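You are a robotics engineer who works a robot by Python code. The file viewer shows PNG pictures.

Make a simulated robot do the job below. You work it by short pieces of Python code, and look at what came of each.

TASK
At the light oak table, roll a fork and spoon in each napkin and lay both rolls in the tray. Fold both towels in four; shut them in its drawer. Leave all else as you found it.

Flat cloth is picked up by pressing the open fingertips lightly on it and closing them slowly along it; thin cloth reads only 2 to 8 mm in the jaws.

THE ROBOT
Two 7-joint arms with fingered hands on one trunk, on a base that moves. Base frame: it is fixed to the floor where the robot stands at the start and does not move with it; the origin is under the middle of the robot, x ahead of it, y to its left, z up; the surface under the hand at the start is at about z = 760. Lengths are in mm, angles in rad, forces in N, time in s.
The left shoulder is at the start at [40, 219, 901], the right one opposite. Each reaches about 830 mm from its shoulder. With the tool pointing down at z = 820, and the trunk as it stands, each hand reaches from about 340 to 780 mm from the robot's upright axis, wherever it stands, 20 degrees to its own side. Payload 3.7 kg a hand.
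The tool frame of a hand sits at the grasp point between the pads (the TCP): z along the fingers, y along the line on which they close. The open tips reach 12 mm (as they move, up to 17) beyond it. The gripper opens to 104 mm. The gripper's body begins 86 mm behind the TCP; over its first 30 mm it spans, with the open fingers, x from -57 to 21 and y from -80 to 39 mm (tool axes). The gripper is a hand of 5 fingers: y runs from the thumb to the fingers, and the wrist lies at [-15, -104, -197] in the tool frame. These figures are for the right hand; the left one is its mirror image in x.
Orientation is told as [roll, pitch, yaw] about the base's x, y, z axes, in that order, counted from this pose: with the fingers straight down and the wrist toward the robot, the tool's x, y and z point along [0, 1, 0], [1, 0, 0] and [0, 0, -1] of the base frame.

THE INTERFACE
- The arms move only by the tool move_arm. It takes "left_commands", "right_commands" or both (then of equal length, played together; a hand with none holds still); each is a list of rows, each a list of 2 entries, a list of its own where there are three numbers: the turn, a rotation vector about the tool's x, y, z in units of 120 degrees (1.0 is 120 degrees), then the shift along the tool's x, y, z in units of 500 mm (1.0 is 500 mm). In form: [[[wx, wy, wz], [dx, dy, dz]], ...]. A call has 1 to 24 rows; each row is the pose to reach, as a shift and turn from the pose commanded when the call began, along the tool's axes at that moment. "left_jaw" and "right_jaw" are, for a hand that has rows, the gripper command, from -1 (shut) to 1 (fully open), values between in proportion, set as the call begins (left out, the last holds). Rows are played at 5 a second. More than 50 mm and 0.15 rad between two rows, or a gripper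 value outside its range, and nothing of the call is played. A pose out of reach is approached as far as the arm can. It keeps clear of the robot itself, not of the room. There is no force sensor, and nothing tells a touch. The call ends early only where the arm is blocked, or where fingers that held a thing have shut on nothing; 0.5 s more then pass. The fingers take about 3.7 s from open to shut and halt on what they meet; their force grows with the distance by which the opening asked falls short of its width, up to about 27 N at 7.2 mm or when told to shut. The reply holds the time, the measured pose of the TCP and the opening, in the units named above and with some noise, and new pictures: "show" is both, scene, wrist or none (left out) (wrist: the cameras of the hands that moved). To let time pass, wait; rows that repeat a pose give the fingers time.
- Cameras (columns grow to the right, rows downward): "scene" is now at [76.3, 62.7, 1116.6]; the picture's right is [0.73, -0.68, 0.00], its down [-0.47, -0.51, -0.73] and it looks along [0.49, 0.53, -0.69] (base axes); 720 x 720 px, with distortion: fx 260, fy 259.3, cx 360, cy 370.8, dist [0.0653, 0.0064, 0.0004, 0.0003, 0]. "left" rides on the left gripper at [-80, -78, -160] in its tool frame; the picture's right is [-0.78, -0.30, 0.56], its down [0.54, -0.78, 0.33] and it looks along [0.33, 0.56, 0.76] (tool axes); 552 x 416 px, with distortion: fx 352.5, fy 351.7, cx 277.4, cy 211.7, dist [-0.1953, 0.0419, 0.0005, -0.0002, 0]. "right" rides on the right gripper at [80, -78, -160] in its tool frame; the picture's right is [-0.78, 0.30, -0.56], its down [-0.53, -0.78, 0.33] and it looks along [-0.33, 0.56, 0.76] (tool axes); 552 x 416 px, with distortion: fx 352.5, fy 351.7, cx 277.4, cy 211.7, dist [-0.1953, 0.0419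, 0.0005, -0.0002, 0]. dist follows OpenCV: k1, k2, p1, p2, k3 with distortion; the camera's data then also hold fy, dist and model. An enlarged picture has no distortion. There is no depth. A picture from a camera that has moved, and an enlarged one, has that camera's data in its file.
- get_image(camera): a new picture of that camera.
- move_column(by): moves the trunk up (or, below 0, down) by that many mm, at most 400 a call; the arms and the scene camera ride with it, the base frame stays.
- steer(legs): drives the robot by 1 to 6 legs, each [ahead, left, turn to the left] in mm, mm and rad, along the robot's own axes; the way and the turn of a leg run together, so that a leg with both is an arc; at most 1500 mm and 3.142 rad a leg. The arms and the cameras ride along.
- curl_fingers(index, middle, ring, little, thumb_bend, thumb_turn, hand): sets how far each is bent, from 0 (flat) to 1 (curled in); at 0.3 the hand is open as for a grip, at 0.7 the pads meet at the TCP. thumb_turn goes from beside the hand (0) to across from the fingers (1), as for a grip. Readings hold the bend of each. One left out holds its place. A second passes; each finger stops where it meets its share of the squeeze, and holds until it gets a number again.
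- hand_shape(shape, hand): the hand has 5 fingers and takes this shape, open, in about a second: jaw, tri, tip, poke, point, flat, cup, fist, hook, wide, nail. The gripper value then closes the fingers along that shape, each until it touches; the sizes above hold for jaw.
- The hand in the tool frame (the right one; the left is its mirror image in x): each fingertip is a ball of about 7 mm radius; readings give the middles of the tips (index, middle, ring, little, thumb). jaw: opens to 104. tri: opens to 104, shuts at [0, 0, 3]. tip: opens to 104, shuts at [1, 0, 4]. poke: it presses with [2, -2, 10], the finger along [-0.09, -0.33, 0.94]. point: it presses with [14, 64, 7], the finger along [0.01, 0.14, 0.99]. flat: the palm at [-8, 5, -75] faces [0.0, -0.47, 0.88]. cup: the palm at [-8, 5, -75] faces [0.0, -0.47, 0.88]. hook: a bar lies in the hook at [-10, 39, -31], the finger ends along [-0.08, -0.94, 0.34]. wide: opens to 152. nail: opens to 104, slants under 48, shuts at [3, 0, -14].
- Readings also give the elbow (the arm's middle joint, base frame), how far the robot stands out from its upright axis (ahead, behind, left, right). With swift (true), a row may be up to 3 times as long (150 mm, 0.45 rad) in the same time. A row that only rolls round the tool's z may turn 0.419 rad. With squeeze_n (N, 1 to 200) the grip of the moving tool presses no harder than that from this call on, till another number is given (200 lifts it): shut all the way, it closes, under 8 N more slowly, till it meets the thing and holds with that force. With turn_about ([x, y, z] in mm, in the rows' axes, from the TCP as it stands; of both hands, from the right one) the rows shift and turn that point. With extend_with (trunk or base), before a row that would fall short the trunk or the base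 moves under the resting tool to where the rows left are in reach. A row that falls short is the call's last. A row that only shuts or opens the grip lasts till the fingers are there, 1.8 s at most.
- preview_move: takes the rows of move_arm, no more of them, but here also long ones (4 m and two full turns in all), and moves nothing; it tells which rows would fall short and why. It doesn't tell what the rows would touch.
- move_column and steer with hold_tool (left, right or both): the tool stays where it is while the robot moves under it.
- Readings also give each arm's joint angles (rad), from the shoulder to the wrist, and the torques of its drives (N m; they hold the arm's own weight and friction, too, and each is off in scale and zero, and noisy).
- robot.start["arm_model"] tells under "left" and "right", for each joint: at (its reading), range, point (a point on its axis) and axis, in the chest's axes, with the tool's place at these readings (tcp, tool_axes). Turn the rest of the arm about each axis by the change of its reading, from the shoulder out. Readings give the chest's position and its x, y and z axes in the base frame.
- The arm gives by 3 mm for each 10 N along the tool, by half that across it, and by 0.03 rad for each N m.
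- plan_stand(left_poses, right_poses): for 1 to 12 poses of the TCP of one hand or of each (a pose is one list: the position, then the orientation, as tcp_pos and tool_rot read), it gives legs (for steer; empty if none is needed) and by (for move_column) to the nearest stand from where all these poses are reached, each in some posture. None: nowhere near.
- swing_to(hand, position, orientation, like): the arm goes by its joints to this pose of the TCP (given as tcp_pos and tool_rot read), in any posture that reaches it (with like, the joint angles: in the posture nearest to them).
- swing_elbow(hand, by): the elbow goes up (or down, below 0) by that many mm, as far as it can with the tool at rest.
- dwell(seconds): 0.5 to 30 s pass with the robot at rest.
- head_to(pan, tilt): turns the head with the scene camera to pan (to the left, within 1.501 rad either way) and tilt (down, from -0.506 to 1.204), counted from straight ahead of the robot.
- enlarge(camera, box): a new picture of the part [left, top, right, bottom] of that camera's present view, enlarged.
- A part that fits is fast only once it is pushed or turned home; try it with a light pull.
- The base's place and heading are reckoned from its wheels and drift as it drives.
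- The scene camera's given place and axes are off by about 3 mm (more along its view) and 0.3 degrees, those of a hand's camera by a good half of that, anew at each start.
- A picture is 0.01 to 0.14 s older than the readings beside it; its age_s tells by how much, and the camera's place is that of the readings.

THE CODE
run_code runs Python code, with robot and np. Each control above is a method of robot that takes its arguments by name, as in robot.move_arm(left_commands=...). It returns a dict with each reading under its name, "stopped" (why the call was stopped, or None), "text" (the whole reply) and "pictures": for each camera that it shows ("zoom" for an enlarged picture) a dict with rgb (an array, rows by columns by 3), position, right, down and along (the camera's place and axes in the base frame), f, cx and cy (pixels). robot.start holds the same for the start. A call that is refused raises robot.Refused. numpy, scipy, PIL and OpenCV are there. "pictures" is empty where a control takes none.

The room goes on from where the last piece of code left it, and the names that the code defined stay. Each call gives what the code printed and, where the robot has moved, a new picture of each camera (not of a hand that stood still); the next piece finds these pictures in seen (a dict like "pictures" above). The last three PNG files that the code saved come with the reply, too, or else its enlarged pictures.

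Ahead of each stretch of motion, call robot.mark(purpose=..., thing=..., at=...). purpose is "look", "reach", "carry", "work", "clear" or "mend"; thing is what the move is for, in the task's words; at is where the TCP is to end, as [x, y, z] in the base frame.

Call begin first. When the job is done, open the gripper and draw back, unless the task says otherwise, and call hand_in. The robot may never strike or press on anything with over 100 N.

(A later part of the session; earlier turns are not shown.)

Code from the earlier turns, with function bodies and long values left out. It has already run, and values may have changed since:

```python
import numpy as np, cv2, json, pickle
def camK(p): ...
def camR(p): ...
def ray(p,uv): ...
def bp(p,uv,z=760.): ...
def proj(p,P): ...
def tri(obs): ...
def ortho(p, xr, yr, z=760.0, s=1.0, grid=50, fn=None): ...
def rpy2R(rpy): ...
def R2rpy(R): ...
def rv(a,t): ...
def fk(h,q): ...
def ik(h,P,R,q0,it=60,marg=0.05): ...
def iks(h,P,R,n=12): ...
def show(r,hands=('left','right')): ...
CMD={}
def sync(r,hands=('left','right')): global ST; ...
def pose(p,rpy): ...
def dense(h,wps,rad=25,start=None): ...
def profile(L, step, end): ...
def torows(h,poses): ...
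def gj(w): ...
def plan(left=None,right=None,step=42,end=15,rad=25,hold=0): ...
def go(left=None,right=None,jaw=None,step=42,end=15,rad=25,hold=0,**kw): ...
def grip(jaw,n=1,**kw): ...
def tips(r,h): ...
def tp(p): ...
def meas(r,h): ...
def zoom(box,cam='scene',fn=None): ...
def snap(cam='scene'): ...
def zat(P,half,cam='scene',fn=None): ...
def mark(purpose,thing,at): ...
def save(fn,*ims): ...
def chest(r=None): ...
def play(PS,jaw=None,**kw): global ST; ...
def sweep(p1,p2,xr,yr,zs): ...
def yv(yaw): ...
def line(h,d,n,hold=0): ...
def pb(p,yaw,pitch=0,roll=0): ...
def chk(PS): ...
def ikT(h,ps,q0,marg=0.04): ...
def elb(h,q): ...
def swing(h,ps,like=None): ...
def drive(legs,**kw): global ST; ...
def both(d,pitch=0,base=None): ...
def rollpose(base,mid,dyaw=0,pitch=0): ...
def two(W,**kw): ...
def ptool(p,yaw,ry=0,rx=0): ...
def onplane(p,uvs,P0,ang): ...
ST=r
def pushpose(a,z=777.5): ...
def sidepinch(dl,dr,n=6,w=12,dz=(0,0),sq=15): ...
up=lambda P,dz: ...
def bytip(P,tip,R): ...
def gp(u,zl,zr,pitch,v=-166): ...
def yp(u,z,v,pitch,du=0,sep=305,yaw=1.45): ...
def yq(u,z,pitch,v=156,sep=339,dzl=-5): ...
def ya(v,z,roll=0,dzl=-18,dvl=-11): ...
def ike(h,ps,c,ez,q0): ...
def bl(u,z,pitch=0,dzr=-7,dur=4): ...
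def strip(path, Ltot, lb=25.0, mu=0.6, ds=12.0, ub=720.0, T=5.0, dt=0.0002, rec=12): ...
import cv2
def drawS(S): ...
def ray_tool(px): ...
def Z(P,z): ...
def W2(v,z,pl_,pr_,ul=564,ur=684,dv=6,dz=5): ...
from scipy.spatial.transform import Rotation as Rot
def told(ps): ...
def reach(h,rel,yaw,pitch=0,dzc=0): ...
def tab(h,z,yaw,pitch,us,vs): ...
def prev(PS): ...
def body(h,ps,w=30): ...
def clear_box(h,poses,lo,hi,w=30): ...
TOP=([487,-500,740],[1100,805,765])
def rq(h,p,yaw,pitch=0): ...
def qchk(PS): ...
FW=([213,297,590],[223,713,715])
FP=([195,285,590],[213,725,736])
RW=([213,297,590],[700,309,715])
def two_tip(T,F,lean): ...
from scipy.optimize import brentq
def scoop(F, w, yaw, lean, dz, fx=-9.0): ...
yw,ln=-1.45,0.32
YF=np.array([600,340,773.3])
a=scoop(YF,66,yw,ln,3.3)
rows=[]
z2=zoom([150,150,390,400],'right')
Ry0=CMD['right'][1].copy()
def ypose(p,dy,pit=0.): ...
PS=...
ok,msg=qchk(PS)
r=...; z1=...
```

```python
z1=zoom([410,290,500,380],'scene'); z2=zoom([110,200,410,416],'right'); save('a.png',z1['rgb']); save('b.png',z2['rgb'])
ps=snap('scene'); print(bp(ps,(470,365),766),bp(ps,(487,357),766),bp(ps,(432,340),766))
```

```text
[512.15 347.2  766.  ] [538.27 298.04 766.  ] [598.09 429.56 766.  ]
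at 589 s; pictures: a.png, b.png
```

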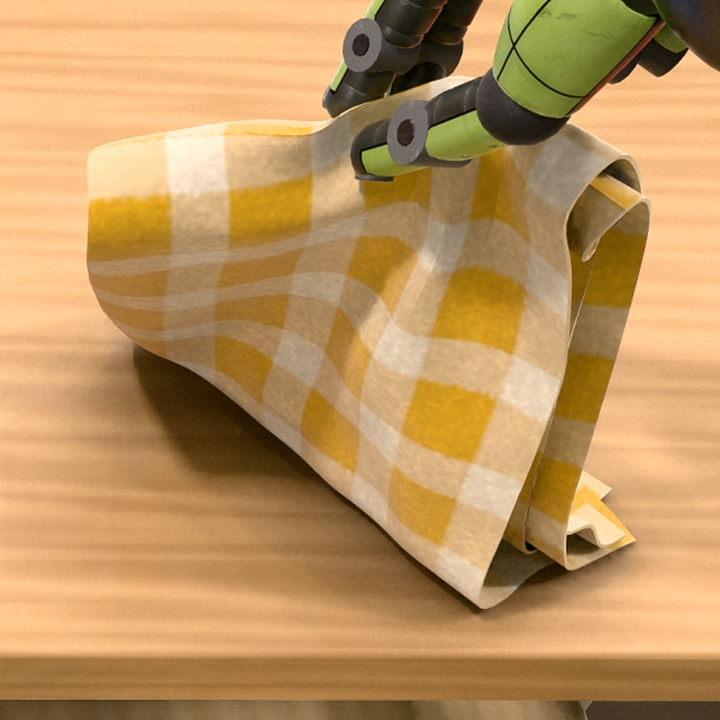

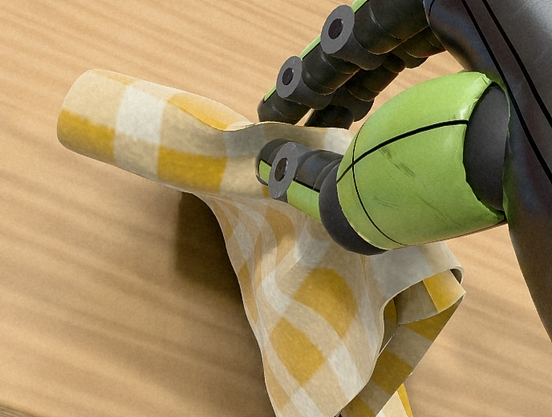

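```python
PS=plan(right=[ypose([512,434,926],1.62,0.05),ypose([462,436,905],1.62,0.15),ypose([432,430,860],1.58,0.25)],step=16,end=8,rad=15)
ok,msg=qchk(PS); print(len(PS['right']),ok,msg)
if ok:
    r=play(PS)
    z1=zoom([405,300,515,410],'scene'); save('a.png',z1['rgb'])
```

```text
12 True 
right at [431.77 429.55 859.5 ] err [-0.23 -0.45 -0.5 ] rpy [0.34 0.03 0.05] rerr [-4.  3.  0.] w 0.3 q [ 1.25  1.28 -1.44  2.28  0.96 -0.92  1.23] elb [ 162.77  109.46 1071.2 ]
at 592 s; pictures: scene, right, a.png
```

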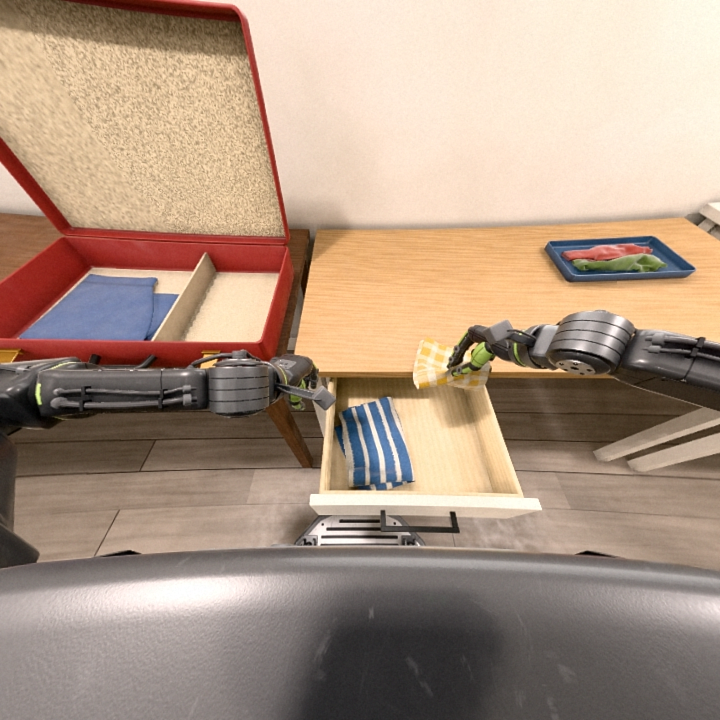

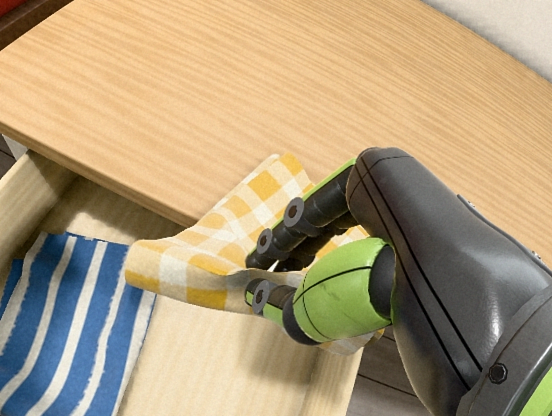

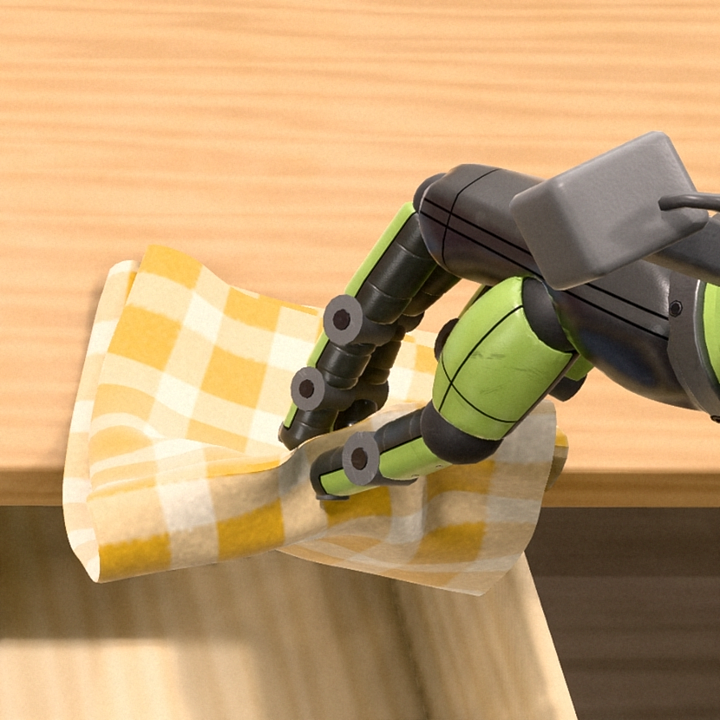

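```python
PS=plan(right=[ypose([392,426,790],1.55,0.33),ypose([345,422,722],1.55,0.4),ypose([310,420,682],1.55,0.43),ypose([300,420,652],1.55,0.45)],step=18,end=8,rad=20)
ok,msg=qchk(PS); print(len(PS['right']),ok,msg)
cl=[clear_box('right',PS['right'],*B,w=4) for B in (TOP,FW,FP,RW)]; print(cl)
if ok and min(min(c.values()) for c in cl)>5:
    mark('carry','yellow towel',[300,420,652])
    r=play(PS)
    z1=zoom([385,365,525,505],'scene'); save('a.png',z1['rgb'])
```

```text
16 True 
[{'ftip': 77, 'pip': 69, 'knuck': 75, 'curl': 80, 'ttip': 95, 'tbase': 152, 'wrist': 211, 'cam': 207}, {'ftip': 77, 'pip': 110, 'knuck': 121, 'curl': 72, 'ttip': 61, 'tbase': 26, 'wrist': 87, 'cam': 103}, {'ftip': 87, 'pip': 120, 'knuck': 131, 'curl': 82, 'ttip': 71, 'tbase': 34, 'wrist': 69, 'cam': 87}, {'ftip': 97, 'pip': 80, 'knuck': 24, 'curl': 38, 'ttip': 105, 'tbase': 70, 'wrist': 90, 'cam': 154}]
right at [299.91 420.46 651.9 ] err [-0.09  0.46 -0.1 ] rpy [0.34 0.23 0.02] rerr [ 3.  2. -2.] w 0.3 q [ 0.76  1.24 -1.72  2.19  0.25 -0.67  1.66] elb [ 140.3   113.43 1012.  ]
at 596 s; pictures: scene, right, a.png
```

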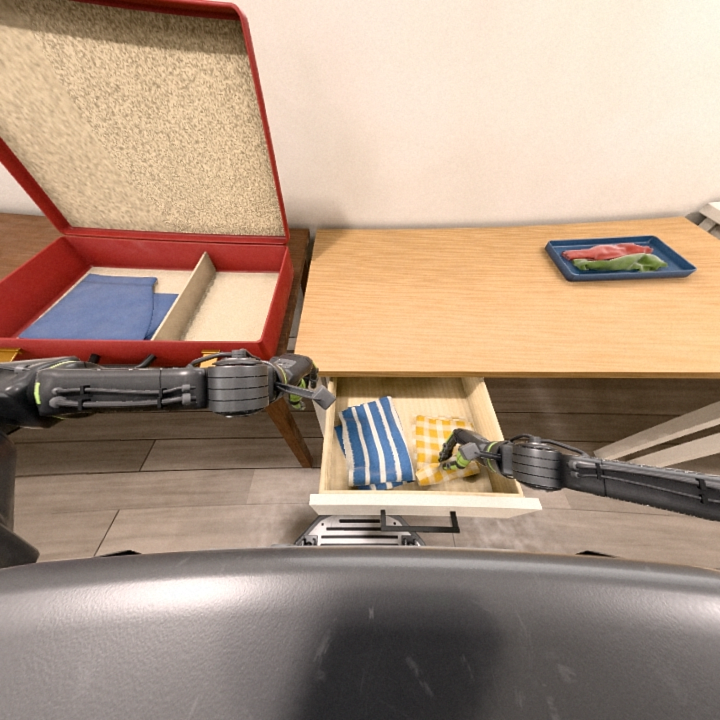

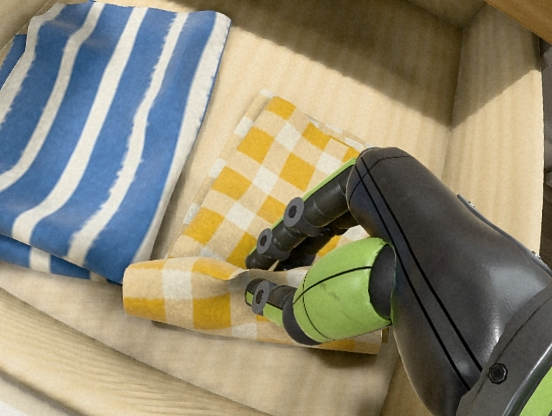

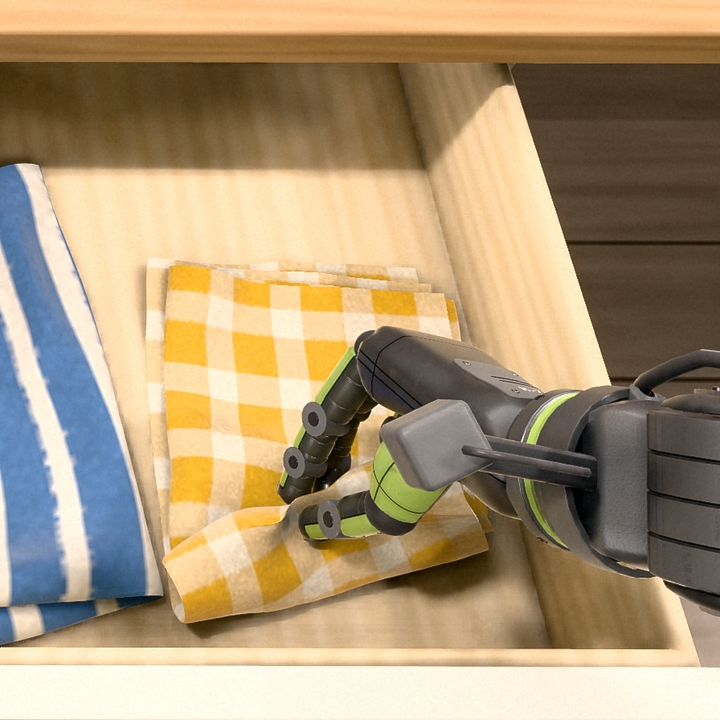

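```python
PS=plan(right=[ypose([286,415,630],1.42,0.45)],step=10,end=6)
cl=[min(clear_box('right',PS['right'],*B,w=4).values()) for B in (FW,FP,RW)]; print(cl)
rows=[ypose([286+10*t,415,630+14*t],1.42,0.45) for t in np.linspace(0,1,8)[1:]]
cl2=[min(clear_box('right',rows[-1:],*B,w=46).values()) for B in (FW,FP,RW)]; print(cl2)
if min(cl+cl2)>5 and qchk(PS)[0]:
    r=play(PS)
    mark('clear','yellow towel',[360,380,800])
    r=play({'right':rows},jaw={'right':46})
    PS=plan(right=[ypose([305,418,690],1.45,0.4),pb([370,400,800],0,0.0)],step=35,end=15,rad=25)
    ok,msg=qchk(PS); cl=[min(clear_box('right',PS['right'],*B,w=46).values()) for B in (TOP,FW,FP,RW)]; print(ok,msg,cl)
    if ok and min(cl)>5:
        r=play(PS)
        pr=snap('right'); o=ortho(pr,(220,540),(300,700),z=614,s=2.5,grid=20); z1=zoom([385,365,525,505],'scene'); save('o.png',o); save('a.png',z1['rgb'])
```

```text
[8, 18, 17]
[19, 28, 17]
right at [286.24 414.51 630.8 ] err [ 0.24 -0.49  0.8 ] rpy [ 0.28  0.22 -0.11] rerr [-2. -2. -0.] w 0.3 q [ 0.65  1.2  -1.69  2.19  0.08 -0.82  1.84] elb [137.15 119.03 992.9 ]
right at [296.2  414.93 644.8 ] err [ 0.2  -0.07  0.8 ] rpy [ 0.28  0.22 -0.11] rerr [-2. -2.  2.] w 45.1 q [ 0.69  1.21 -1.68  2.21  0.15 -0.83  1.8 ] elb [ 138.79  117.78 1000.1 ]
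True  [79, 25, 30, 21]
right at [370.15 400.06 800.7 ] err [0.15 0.06 0.7 ] rpy [ 0.  0. -0.] rerr [ 2.  5. -0.] w 45.1 q [ 1.09  1.24 -1.54  2.49  0.5  -1.29  1.41] elb [ 165.4   113.13 1045.1 ]
at 601 s; pictures: scene, right, o.png, a.png
```

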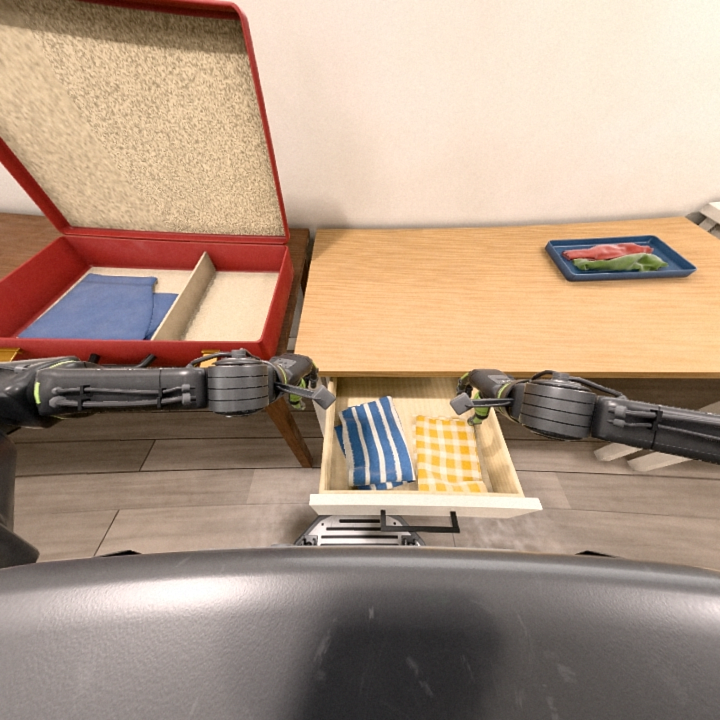

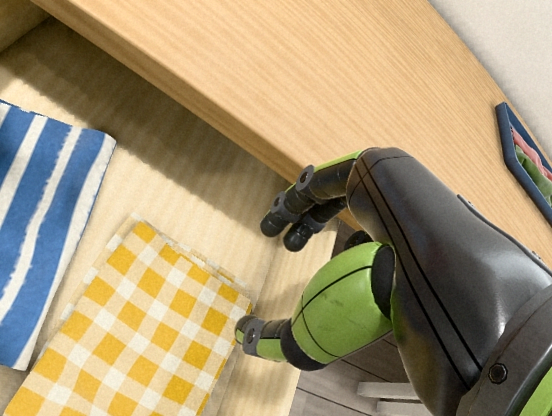

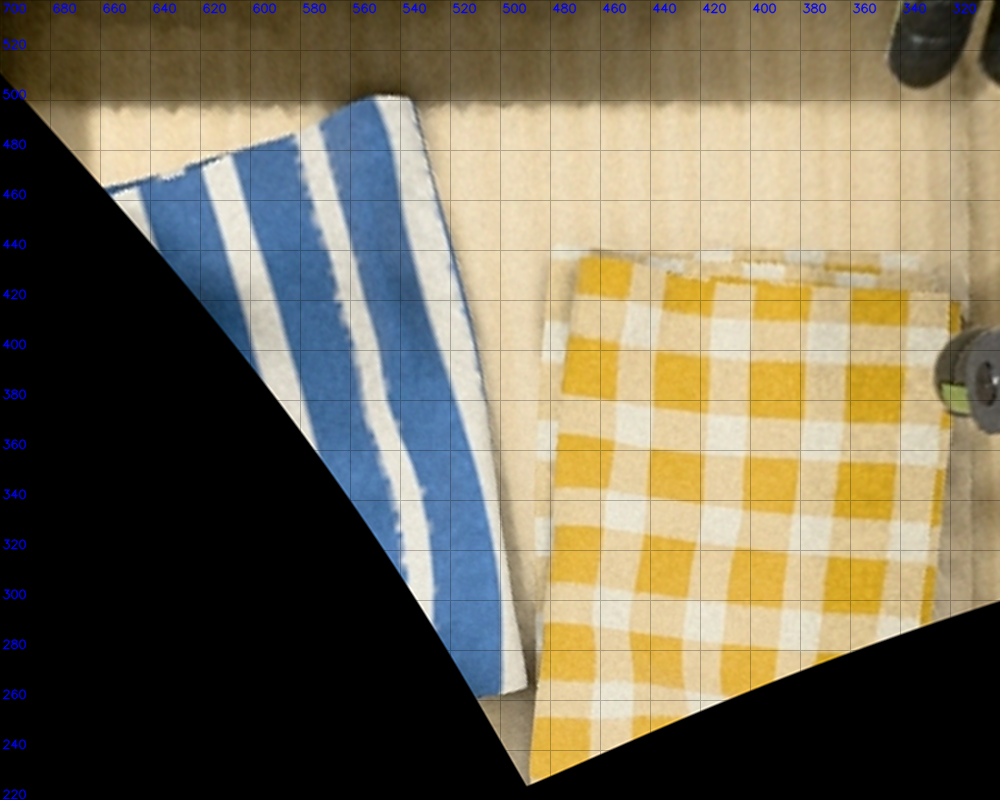

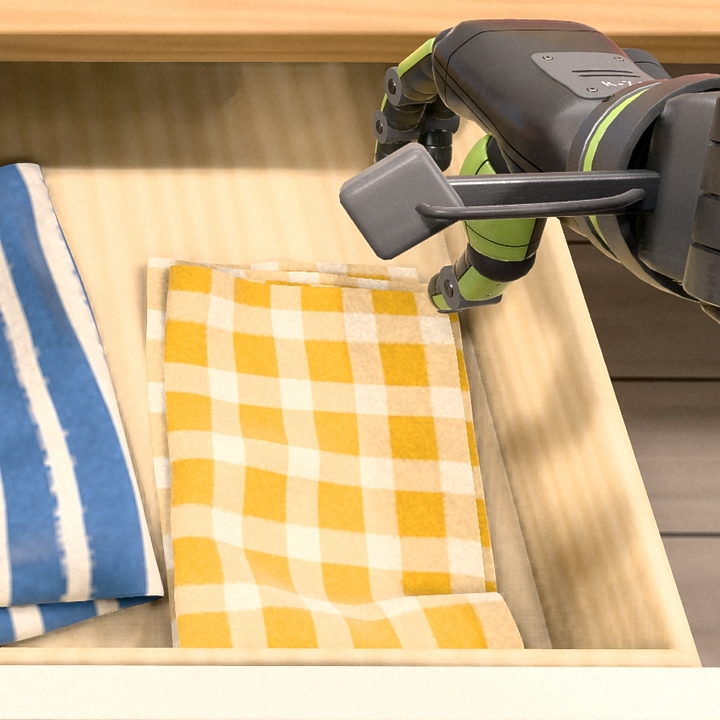

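```python
z3=zoom([385,215,475,305],'left'); z1=zoom([330,398,366,440],'scene'); z2=zoom([0,80,130,200],'right')
save('a.png',cv2.resize(z3['rgb'],None,fx=1.7,fy=1.7)); save('b.png',z1['rgb']); save('c.png',z2['rgb'])
```

```text
at 601 s; pictures: a.png, b.png, c.png
```

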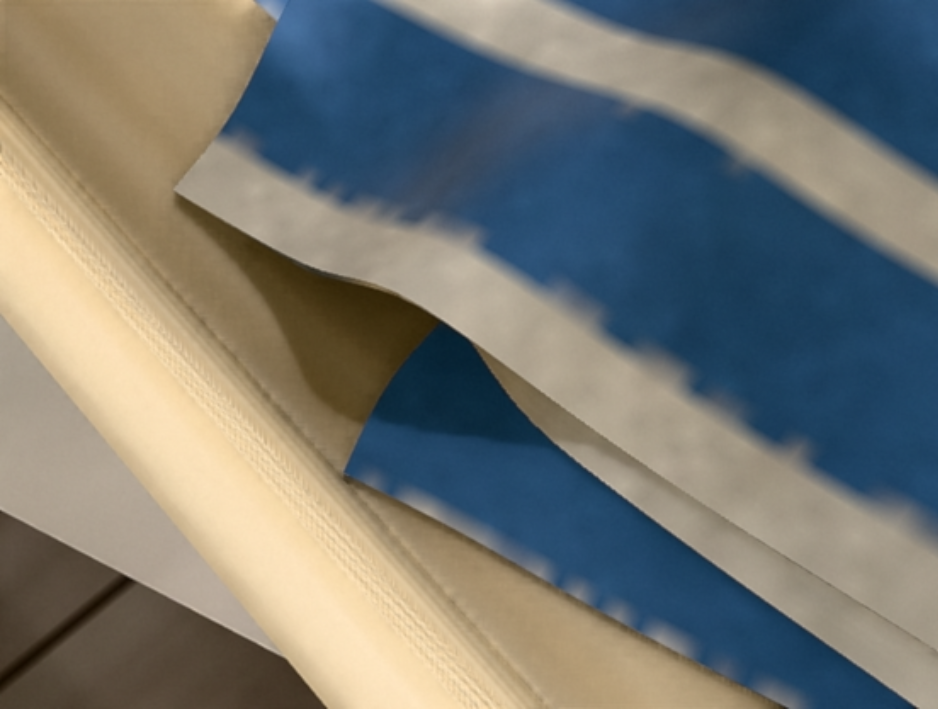

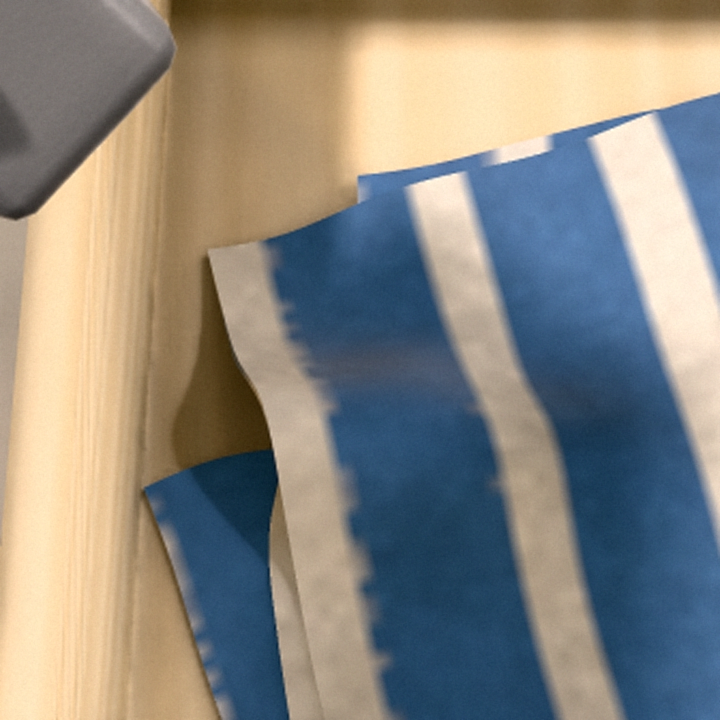

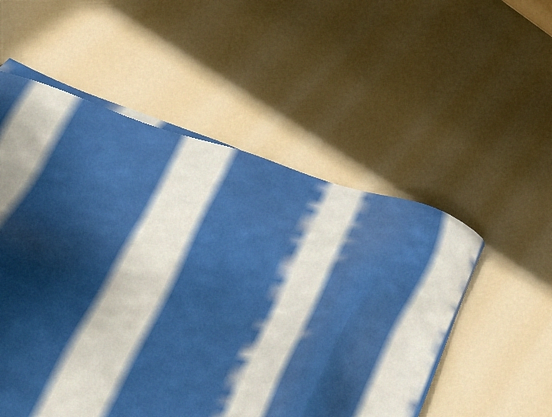

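```python
def tipose(T,w,yaw,lean,dz,fx=-9.):
    # pose with the thumb's tip at T and the lower finger's tip dz below it
    f=np.array([fx,w/2+6.3,4.0]); t=np.array([0,-(w/2+8),2.6])
    g=lambda rx:(ptool([0,0,0],yaw,lean,rx)[1]@(f-t))[2]+dz
    rx=brentq(g,-0.7,0.7); R=ptool([0,0,0],yaw,lean,rx)[1]
    return (np.array(T,float)-R@t,R)
LWr=([213,703,585],[700,715,712]); TOPr=([486,-500,737],[1100,805,763])
TT=np.array([399,675,622.]); a=tipose(TT,40,0,0.12,3.0)
print(a[0],a[1][:,2].round(2),clear_box('right',[a],*LWr,w=40),clear_box('right',[a],*TOPr,w=40))
PS=two([{'left':pb([385,830,850],-0.4,0.0),'right':pb([385,520,785],0,0.0)},
        {'left':pb([390,910,870],-0.6,0.0),'right':(a[0]+[-15,-15,120],a[1])},
        {'left':pb([391,915,872],-0.61,0.0),'right':(a[0]+[0,-2,28],a[1])}],step=36,end=8,rad=25)
ok,msg=qchk(PS); cl=[min(clear_box('right',PS['right'],*B,w=44).values()) for B in (TOPr,LWr)]; print(len(PS['left']),ok,msg,cl)
```

```text
[427.02 674.72 624.31] [-0.01  0.12 -0.99] {'ftip': 12, 'pip': 14, 'knuck': 16, 'curl': 62, 'ttip': 21, 'tbase': 20, 'wrist': 76, 'cam': 54} {'ftip': 113, 'pip': 61, 'knuck': 12, 'curl': 56, 'ttip': 137, 'tbase': 91, 'wrist': 121, 'cam': 109}
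13 True  [1, 14]
at 601 s; pictures: scene
```

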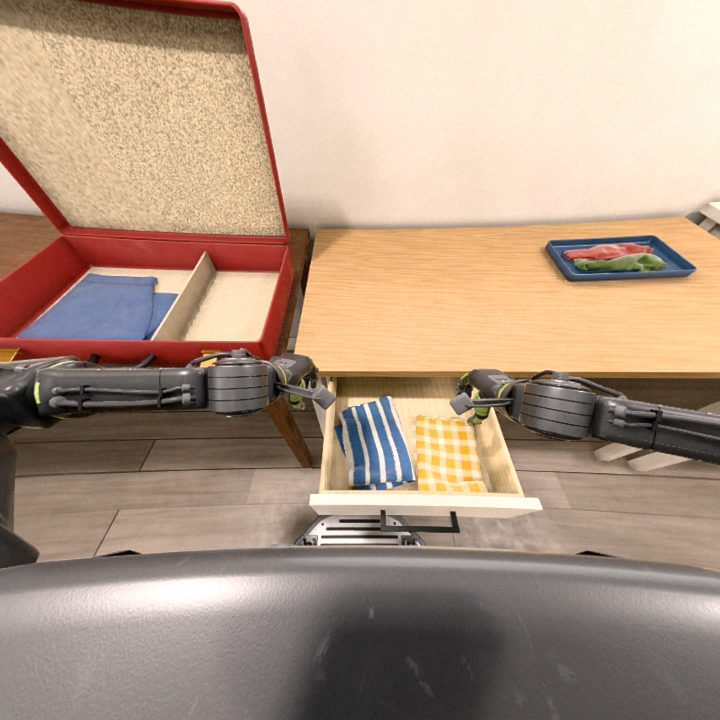

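```python
def tilt(ps,dp,pit): return (ps[0]+np.array(dp,float),Rot.from_euler('y',pit).as_matrix()@ps[1])
PS=two([{'left':pb([385,830,850],-0.4,0.0),'right':pb([375,520,780],0,-0.1)},
        {'left':pb([390,910,870],-0.6,0.0),'right':tilt(a,[-35,-15,105],-0.2)},
        {'left':pb([391,915,872],-0.61,0.0),'right':tilt(a,[-3,-2,28],-0.08)}],step=36,end=8,rad=25)
ok,msg=qchk(PS); cl=[min(clear_box('right',PS['right'],*B,w=44).values()) for B in (TOPr,LWr)]; print(len(PS['left']),ok,msg,cl)
if ok and min(cl)>9:
    mark('mend','blue towel',a[0])
    r=play(PS,jaw={'right':41}); print(tips(r,'right'))
    pr=snap('right'); z2=zoom([150,170,350,400],'right'); o=ortho(pr,(350,490),(610,720),z=613,s=5,grid=20); save('a.png',z2['rgb']); save('o.png',o)
```

```text
13 True  [15, 14]
left at [391.7  914.89 871.  ] err [ 0.7  -0.11 -1.  ] rpy [ 0.    0.   -0.61] rerr [ 2. -1.  1.] w 36.4 q [ 1.3   1.54 -1.42  2.26  1.4  -0.84  0.15] elb [  80.82 1161.89 1097.  ]
right at [425.07 672.26 652.2 ] err [ 1.04 -0.46 -0.11] rpy [ 0.12 -0.07 -0.  ] rerr [-3. -1. -2.] w 38.9 q [ 0.84  0.26 -1.67  1.73  0.09 -1.37  1.73] elb [288.98 345.05 894.  ]
[[452.23 680.46 650.96]
 [452.99 663.44 648.51]
 [414.6  640.39 704.43]
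 [412.66 629.06 709.02]
 [396.59 672.6  646.68]]
at 604 s; pictures: scene, right, left, a.png, o.png
```

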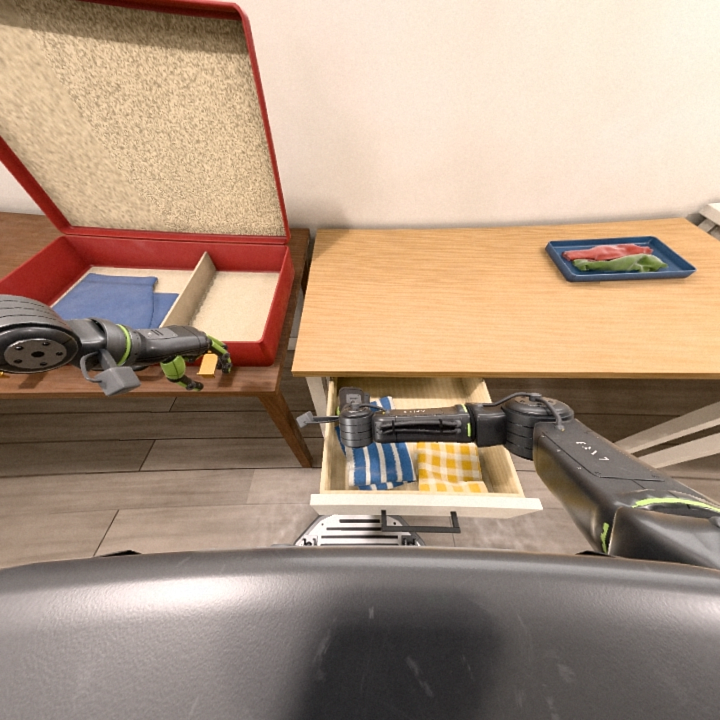

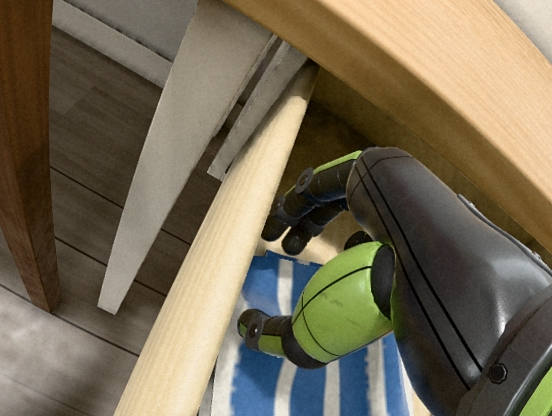

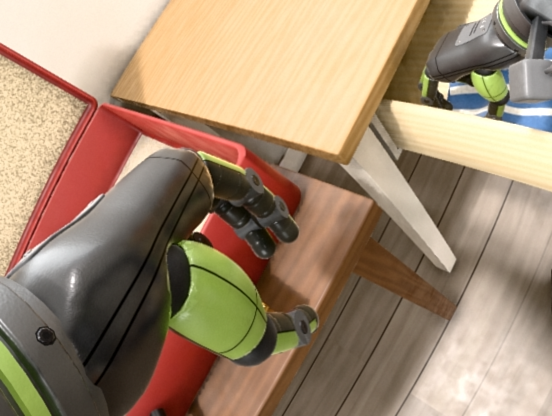

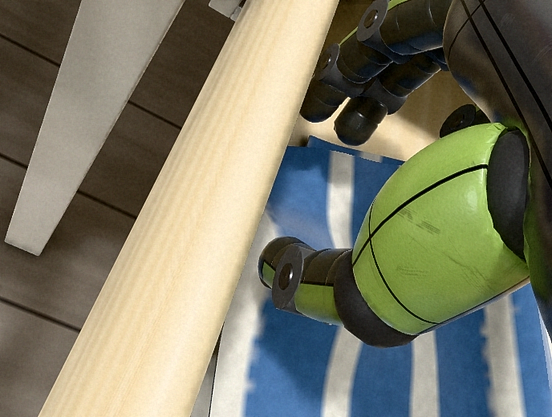

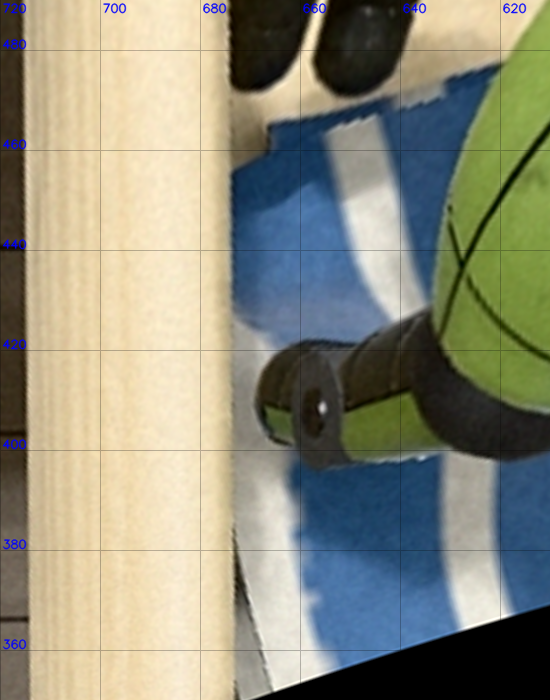

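```python
TT=np.array([398,671,621.]); ya,la=0.15,0.08; a=tipose(TT,37,ya,la,3.5)
print(a[0],[q[0].round(1) for q in body('right',a,37)['ftip']],clear_box('right',[a],*LWr,w=37),clear_box('right',[a],*TOPr,w=37))
PS=plan(right=[(a[0]+[0,0,10],a[1]),a],step=10,end=3,rad=3)
if qchk(PS)[0]:
    r=play(PS); print(tips(r,'right')[[0,1,4]], r['right_fingertips'])
    z2=zoom([190,170,390,400],'right'); save('a.png',z2['rgb'])
```

```text
[424.28 674.82 622.87] [array([448. , 687.9, 618.9]), array([450.7, 670.1, 617.5])] {'ftip': 8, 'pip': 5, 'knuck': 5, 'curl': 61, 'ttip': 25, 'tbase': 24, 'wrist': 81, 'cam': 50} {'ftip': 117, 'pip': 64, 'knuck': 14, 'curl': 53, 'ttip': 138, 'tbase': 90, 'wrist': 115, 'cam': 117}
right at [425.3  674.65 623.2 ] err [ 1.02 -0.17  0.33] rpy [0.08 0.02 0.15] rerr [-2. -3.  1.] w 38.9 q [ 0.88  0.25 -1.7   1.62  0.23 -1.19  1.57] elb [295.58 348.16 901.  ]
[[450.66 686.75 619.07]
 [453.82 669.93 617.22]
 [396.74 670.42 620.39]] [[7.8, 27.0, 4.1], [-9.4, 27.6, 4.6], [-25.5, -6.7, -56.2], [-36.2, -8.3, -62.2], [-0.1, -28.8, 3.5]]
at 607 s; pictures: scene, right, a.png
```

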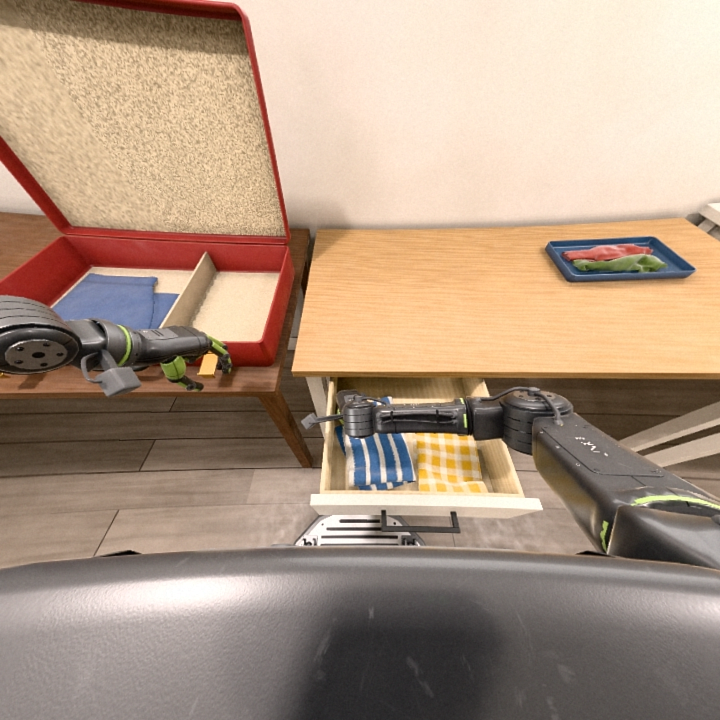

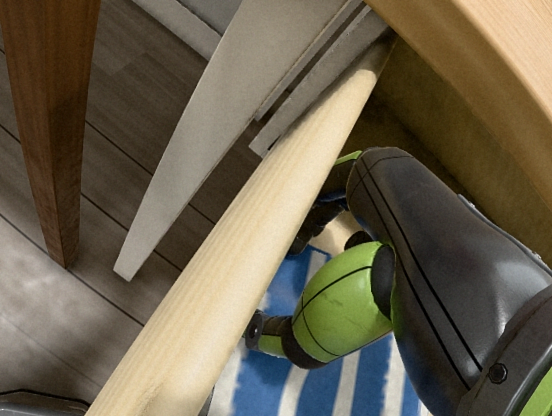

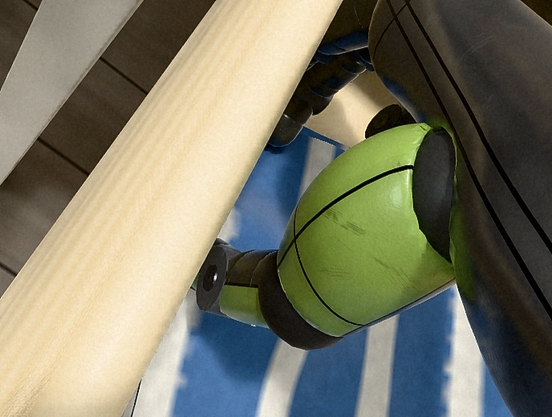

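```python
TT=np.array([395,671,619.]); a=tipose(TT,37,ya,la,4.0)
r=play({'right':[a]}); print(tips(r,'right')[[0,1,4]], r['right_fingertips'])
e=meas(r,'right')[0][2]-a[0][2]
if e>1.0:
    rows=[]
    for k in range(1,7):
        w=max(38-5.3*k,12); t=(38-w)/26
        rows.append(tipose(TT+np.array([9*t,1.5*t,-1.0*t]),w,ya,la,4.0-1.2*t))
    r=play({'right':rows},jaw={'right':12},squeeze_n=15); print(tips(r,'right')[[0,1,4]])
z2=zoom([190,170,390,400],'right'); z3=zoom([400,50,540,150],'left'); save('a.png',z2['rgb']); save('b.png',z3['rgb'])
```

```text
right at [423.3  674.73 621.7 ] err [ 2.   -0.11  1.08] rpy [0.08 0.03 0.16] rerr [-0. -6.  2.] w 39.2 q [ 0.87  0.25 -1.7   1.62  0.23 -1.19  1.57] elb [294.33 347.23 900.  ]
[[448.6  686.89 617.39]
 [451.78 670.07 615.52]
 [394.72 670.45 619.1 ]] [[7.8, 27.0, 4.1], [-9.4, 27.6, 4.6], [-25.5, -6.7, -56.2], [-36.2, -8.3, -62.2], [-0.1, -28.8, 3.5]]
right at [418.43 674.61 620.6 ] err [0.5  0.19 0.37] rpy [0.08 0.03 0.15] rerr [-5. -1.  1.] w 7.0 q [ 0.87  0.26 -1.7   1.63  0.21 -1.2   1.58] elb [292.38 347.7  897.9 ]
[[423.33 684.46 618.3 ]
 [428.75 667.37 616.4 ]
 [409.25 674.08 618.6 ]]
at 609 s; pictures: scene, right, a.png, b.png
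```

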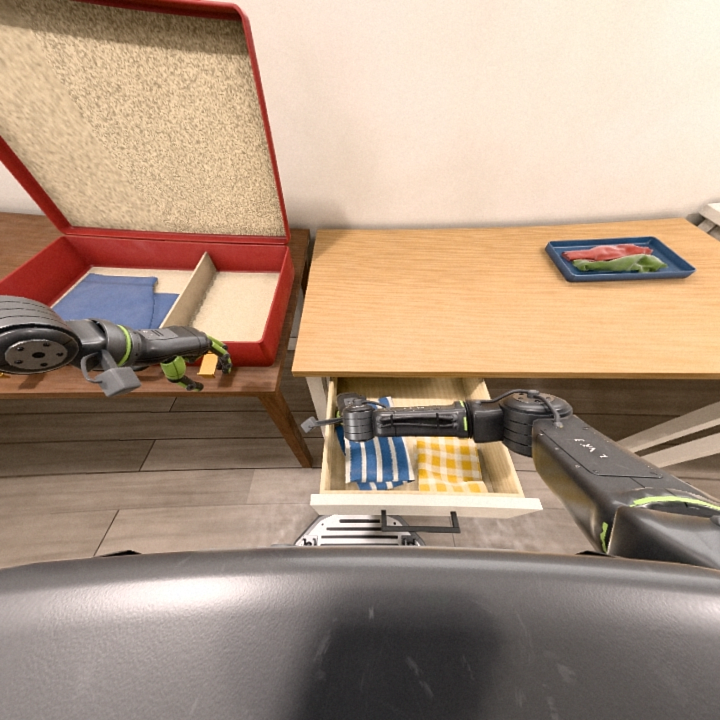

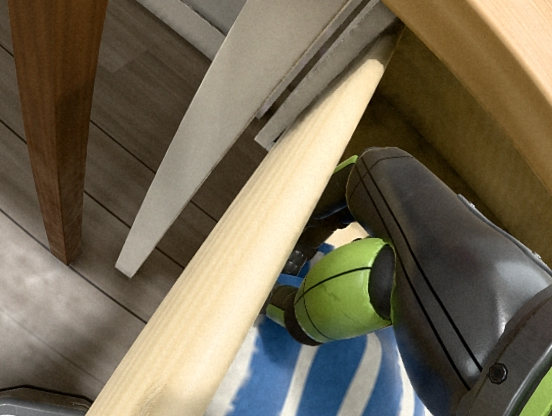

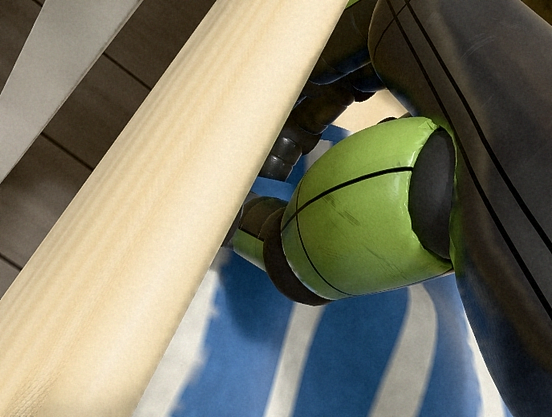

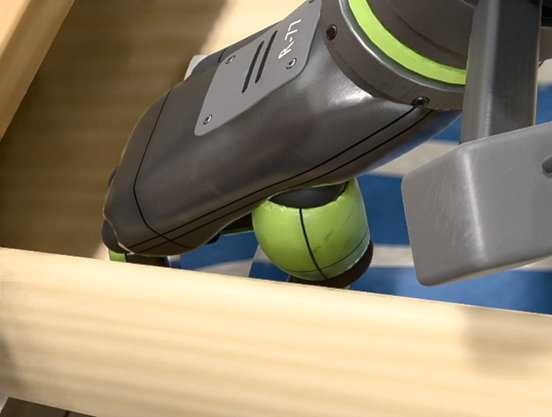

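```python
r=grip({'right':0},squeeze_n=18)
a=CMD['right']
PS=plan(right=[tilt(a,[2,-8,30],0),tilt(a,[6,-42,78],-0.15)],step=14,end=8,rad=15)
ok,msg=qchk(PS); cl=[min(clear_box('right',PS['right'],*B,w=4).values()) for B in (TOPr,LWr)]; print(ok,msg,cl)
if ok and min(cl)>5:
    r=play(PS)
    z2=zoom([130,170,400,416],'right'); z1=zoom([325,380,425,500],'scene'); save('a.png',z2['rgb']); save('b.png',z1['rgb'])
```

```text
right at [418.81 674.46 621.1 ] err [0.88 0.03 0.87] rpy [0.08 0.03 0.15] rerr [-3. -1.  3.] w 4.5 q [ 0.87  0.26 -1.7   1.63  0.21 -1.2   1.58] elb [292.38 347.7  897.9 ]
True  [3, 8]
at 610 s; pictures: scene
```

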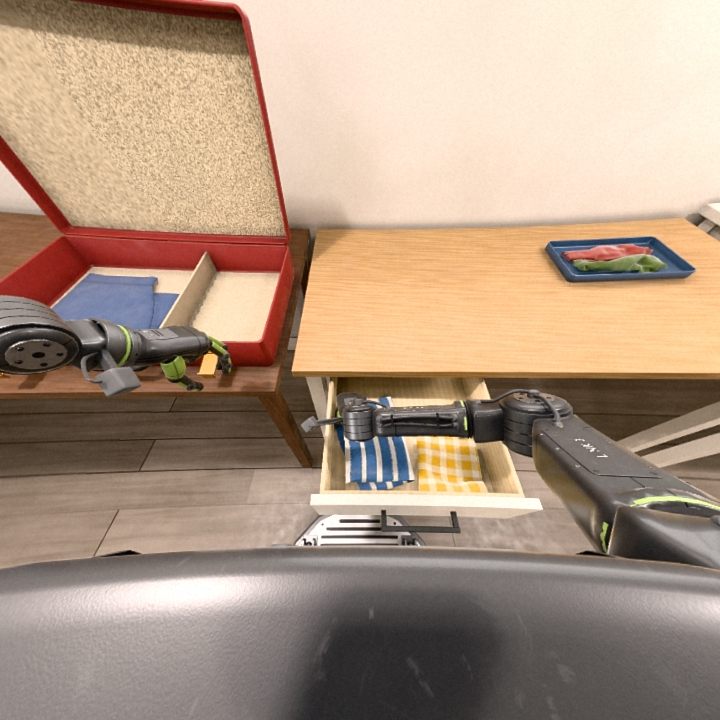

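```python
PS=plan(right=[tilt(a,[-2,-8,26],-0.15),tilt(a,[0,-45,78],-0.3)],step=14,end=8,rad=15)
ok,msg=qchk(PS); cl=[min(clear_box('right',PS['right'],*B,w=4).values()) for B in (TOPr,LWr)]; print(ok,msg,cl)
if ok and min(cl)>5:
    r=play(PS)
    z2=zoom([130,170,400,416],'right'); z1=zoom([325,380,425,500],'scene'); save('a.png',z2['rgb']); save('b.png',z1['rgb'])
```

```text
True  [15, 8]
right at [418.39 629.17 698.8 ] err [ 0.46 -0.25  0.57] rpy [ 0.04 -0.27  0.16] rerr [1. 2. 1.] w 3.1 q [ 0.91  0.43 -1.76  1.99 -0.11 -1.42  1.68] elb [288.03 294.59 916.  ]
at 612 s; pictures: scene, right, a.png, b.png
```

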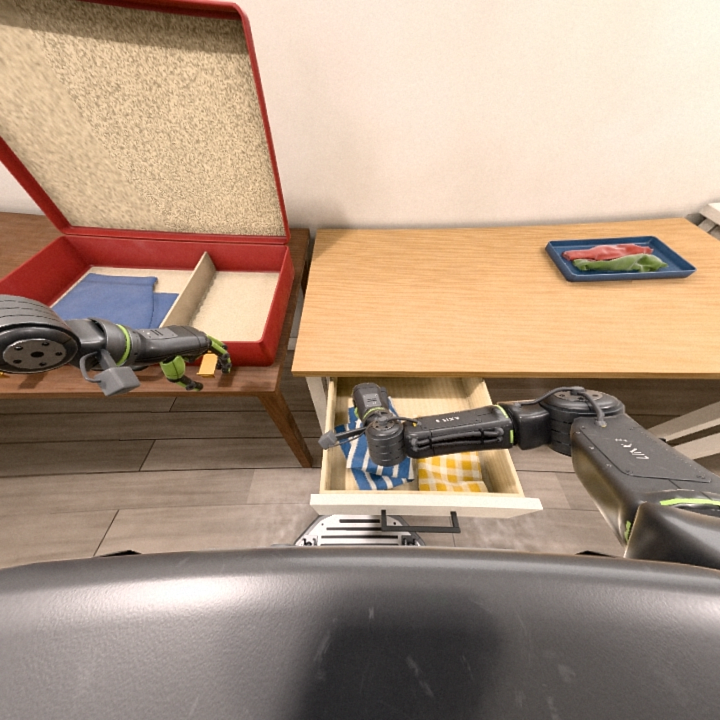

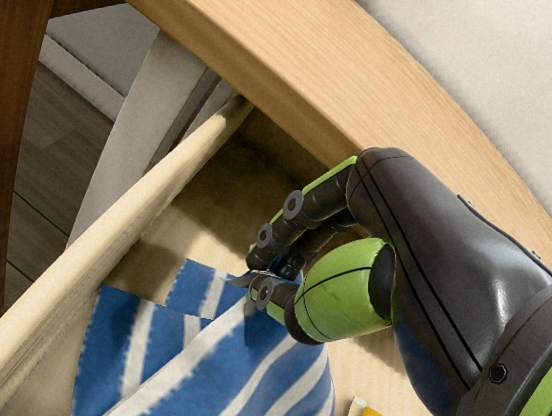

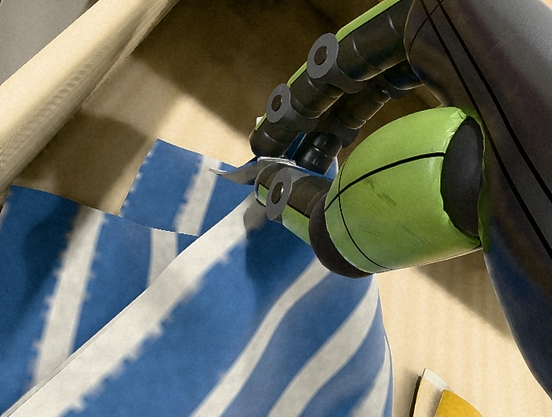

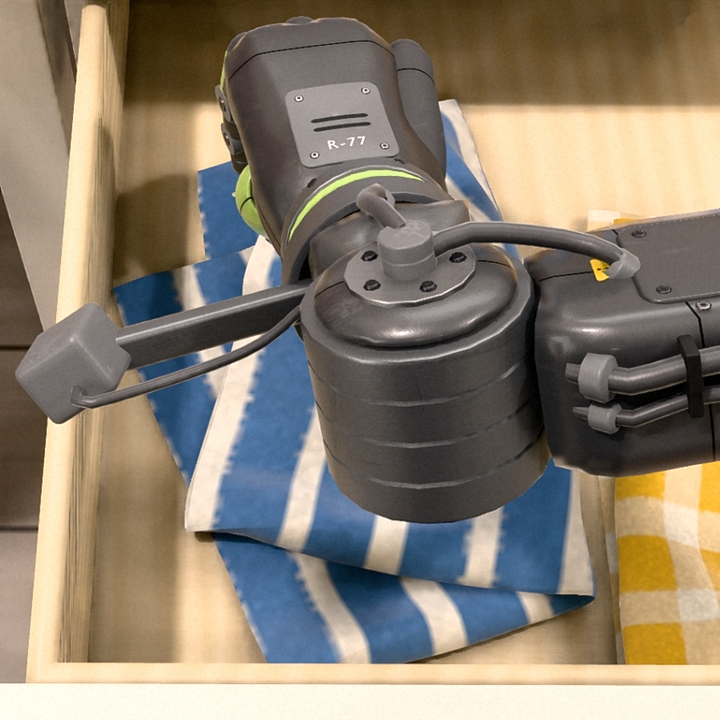

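```python
print(CMD['right'][0],CMD['left'][0],ST['clock'])
PS=two([{'right':pb([412,590,738],0.5,-0.3),'left':pb([385,880,865],-0.55,0)},
        {'right':pb([430,548,757],0.95,-0.2),'left':pb([380,810,845],-0.4,0)},
        {'right':pb([448,528,757],1.2,-0.1),'left':pb([378,755,825],-0.3,0)}],step=22,end=10,rad=15)
ok,msg=qchk(PS); cl=[clear_box('right',PS['right'],*B,w=4) for B in (TOPr,LWr)]; print(len(PS['left']),ok,msg,cl)
def handgap(PS,w=30):
    m=1e9
    for pl_,pr_ in zip(PS['left'],PS['right']):
        A=[q for v in body('left',pl_,w).values() for q in v]; B=[q for v in body('right',pr_,w).values() for q in v]
        m=min(m,min(np.linalg.norm(x[0]-y[0])-x[1]-y[1] for x in A for y in B))
    return round(m)
print(handgap(PS))
if ok and min(min(c.values()) for c in cl)>8 and handgap(PS)>20:
    mark('mend','blue towel',[448,528,757])
    r=play(PS)
    z1=zoom([325,380,425,500],'scene'); z3=zoom([350,100,552,400],'left'); save('a.png',z3['rgb']); save('b.png',z1['rgb'])
```

```text
[417.93 629.43 698.23] [391. 915. 872.] 611.8
17 True  [{'ftip': 19, 'pip': 33, 'knuck': 49, 'curl': 42, 'ttip': 34, 'tbase': 72, 'wrist': 154, 'cam': 182}, {'ftip': 60, 'pip': 66, 'knuck': 100, 'curl': 118, 'ttip': 72, 'tbase': 84, 'wrist': 146, 'cam': 97}]
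142
left at [378.51 754.66 824.2 ] err [ 0.51 -0.34 -0.8 ] rpy [-0.  -0.  -0.3] rerr [-3. -1. -1.] w 36.4 q [ 1.19  0.94 -1.52  2.45  0.61 -1.35  1.26] elb [ 241.6  1090.96 1027.  ]
right at [448.62 527.66 757.1 ] err [ 0.62 -0.34  0.1 ] rpy [-0.09 -0.03  1.2 ] rerr [-4.  4.  0.] w 0.0 q [ 1.8   0.66 -2.42  1.94  1.   -0.2   0.45] elb [ 313.49  224.45 1146.9 ]
at 617 s; pictures: scene, right, left, a.png, b.png
```

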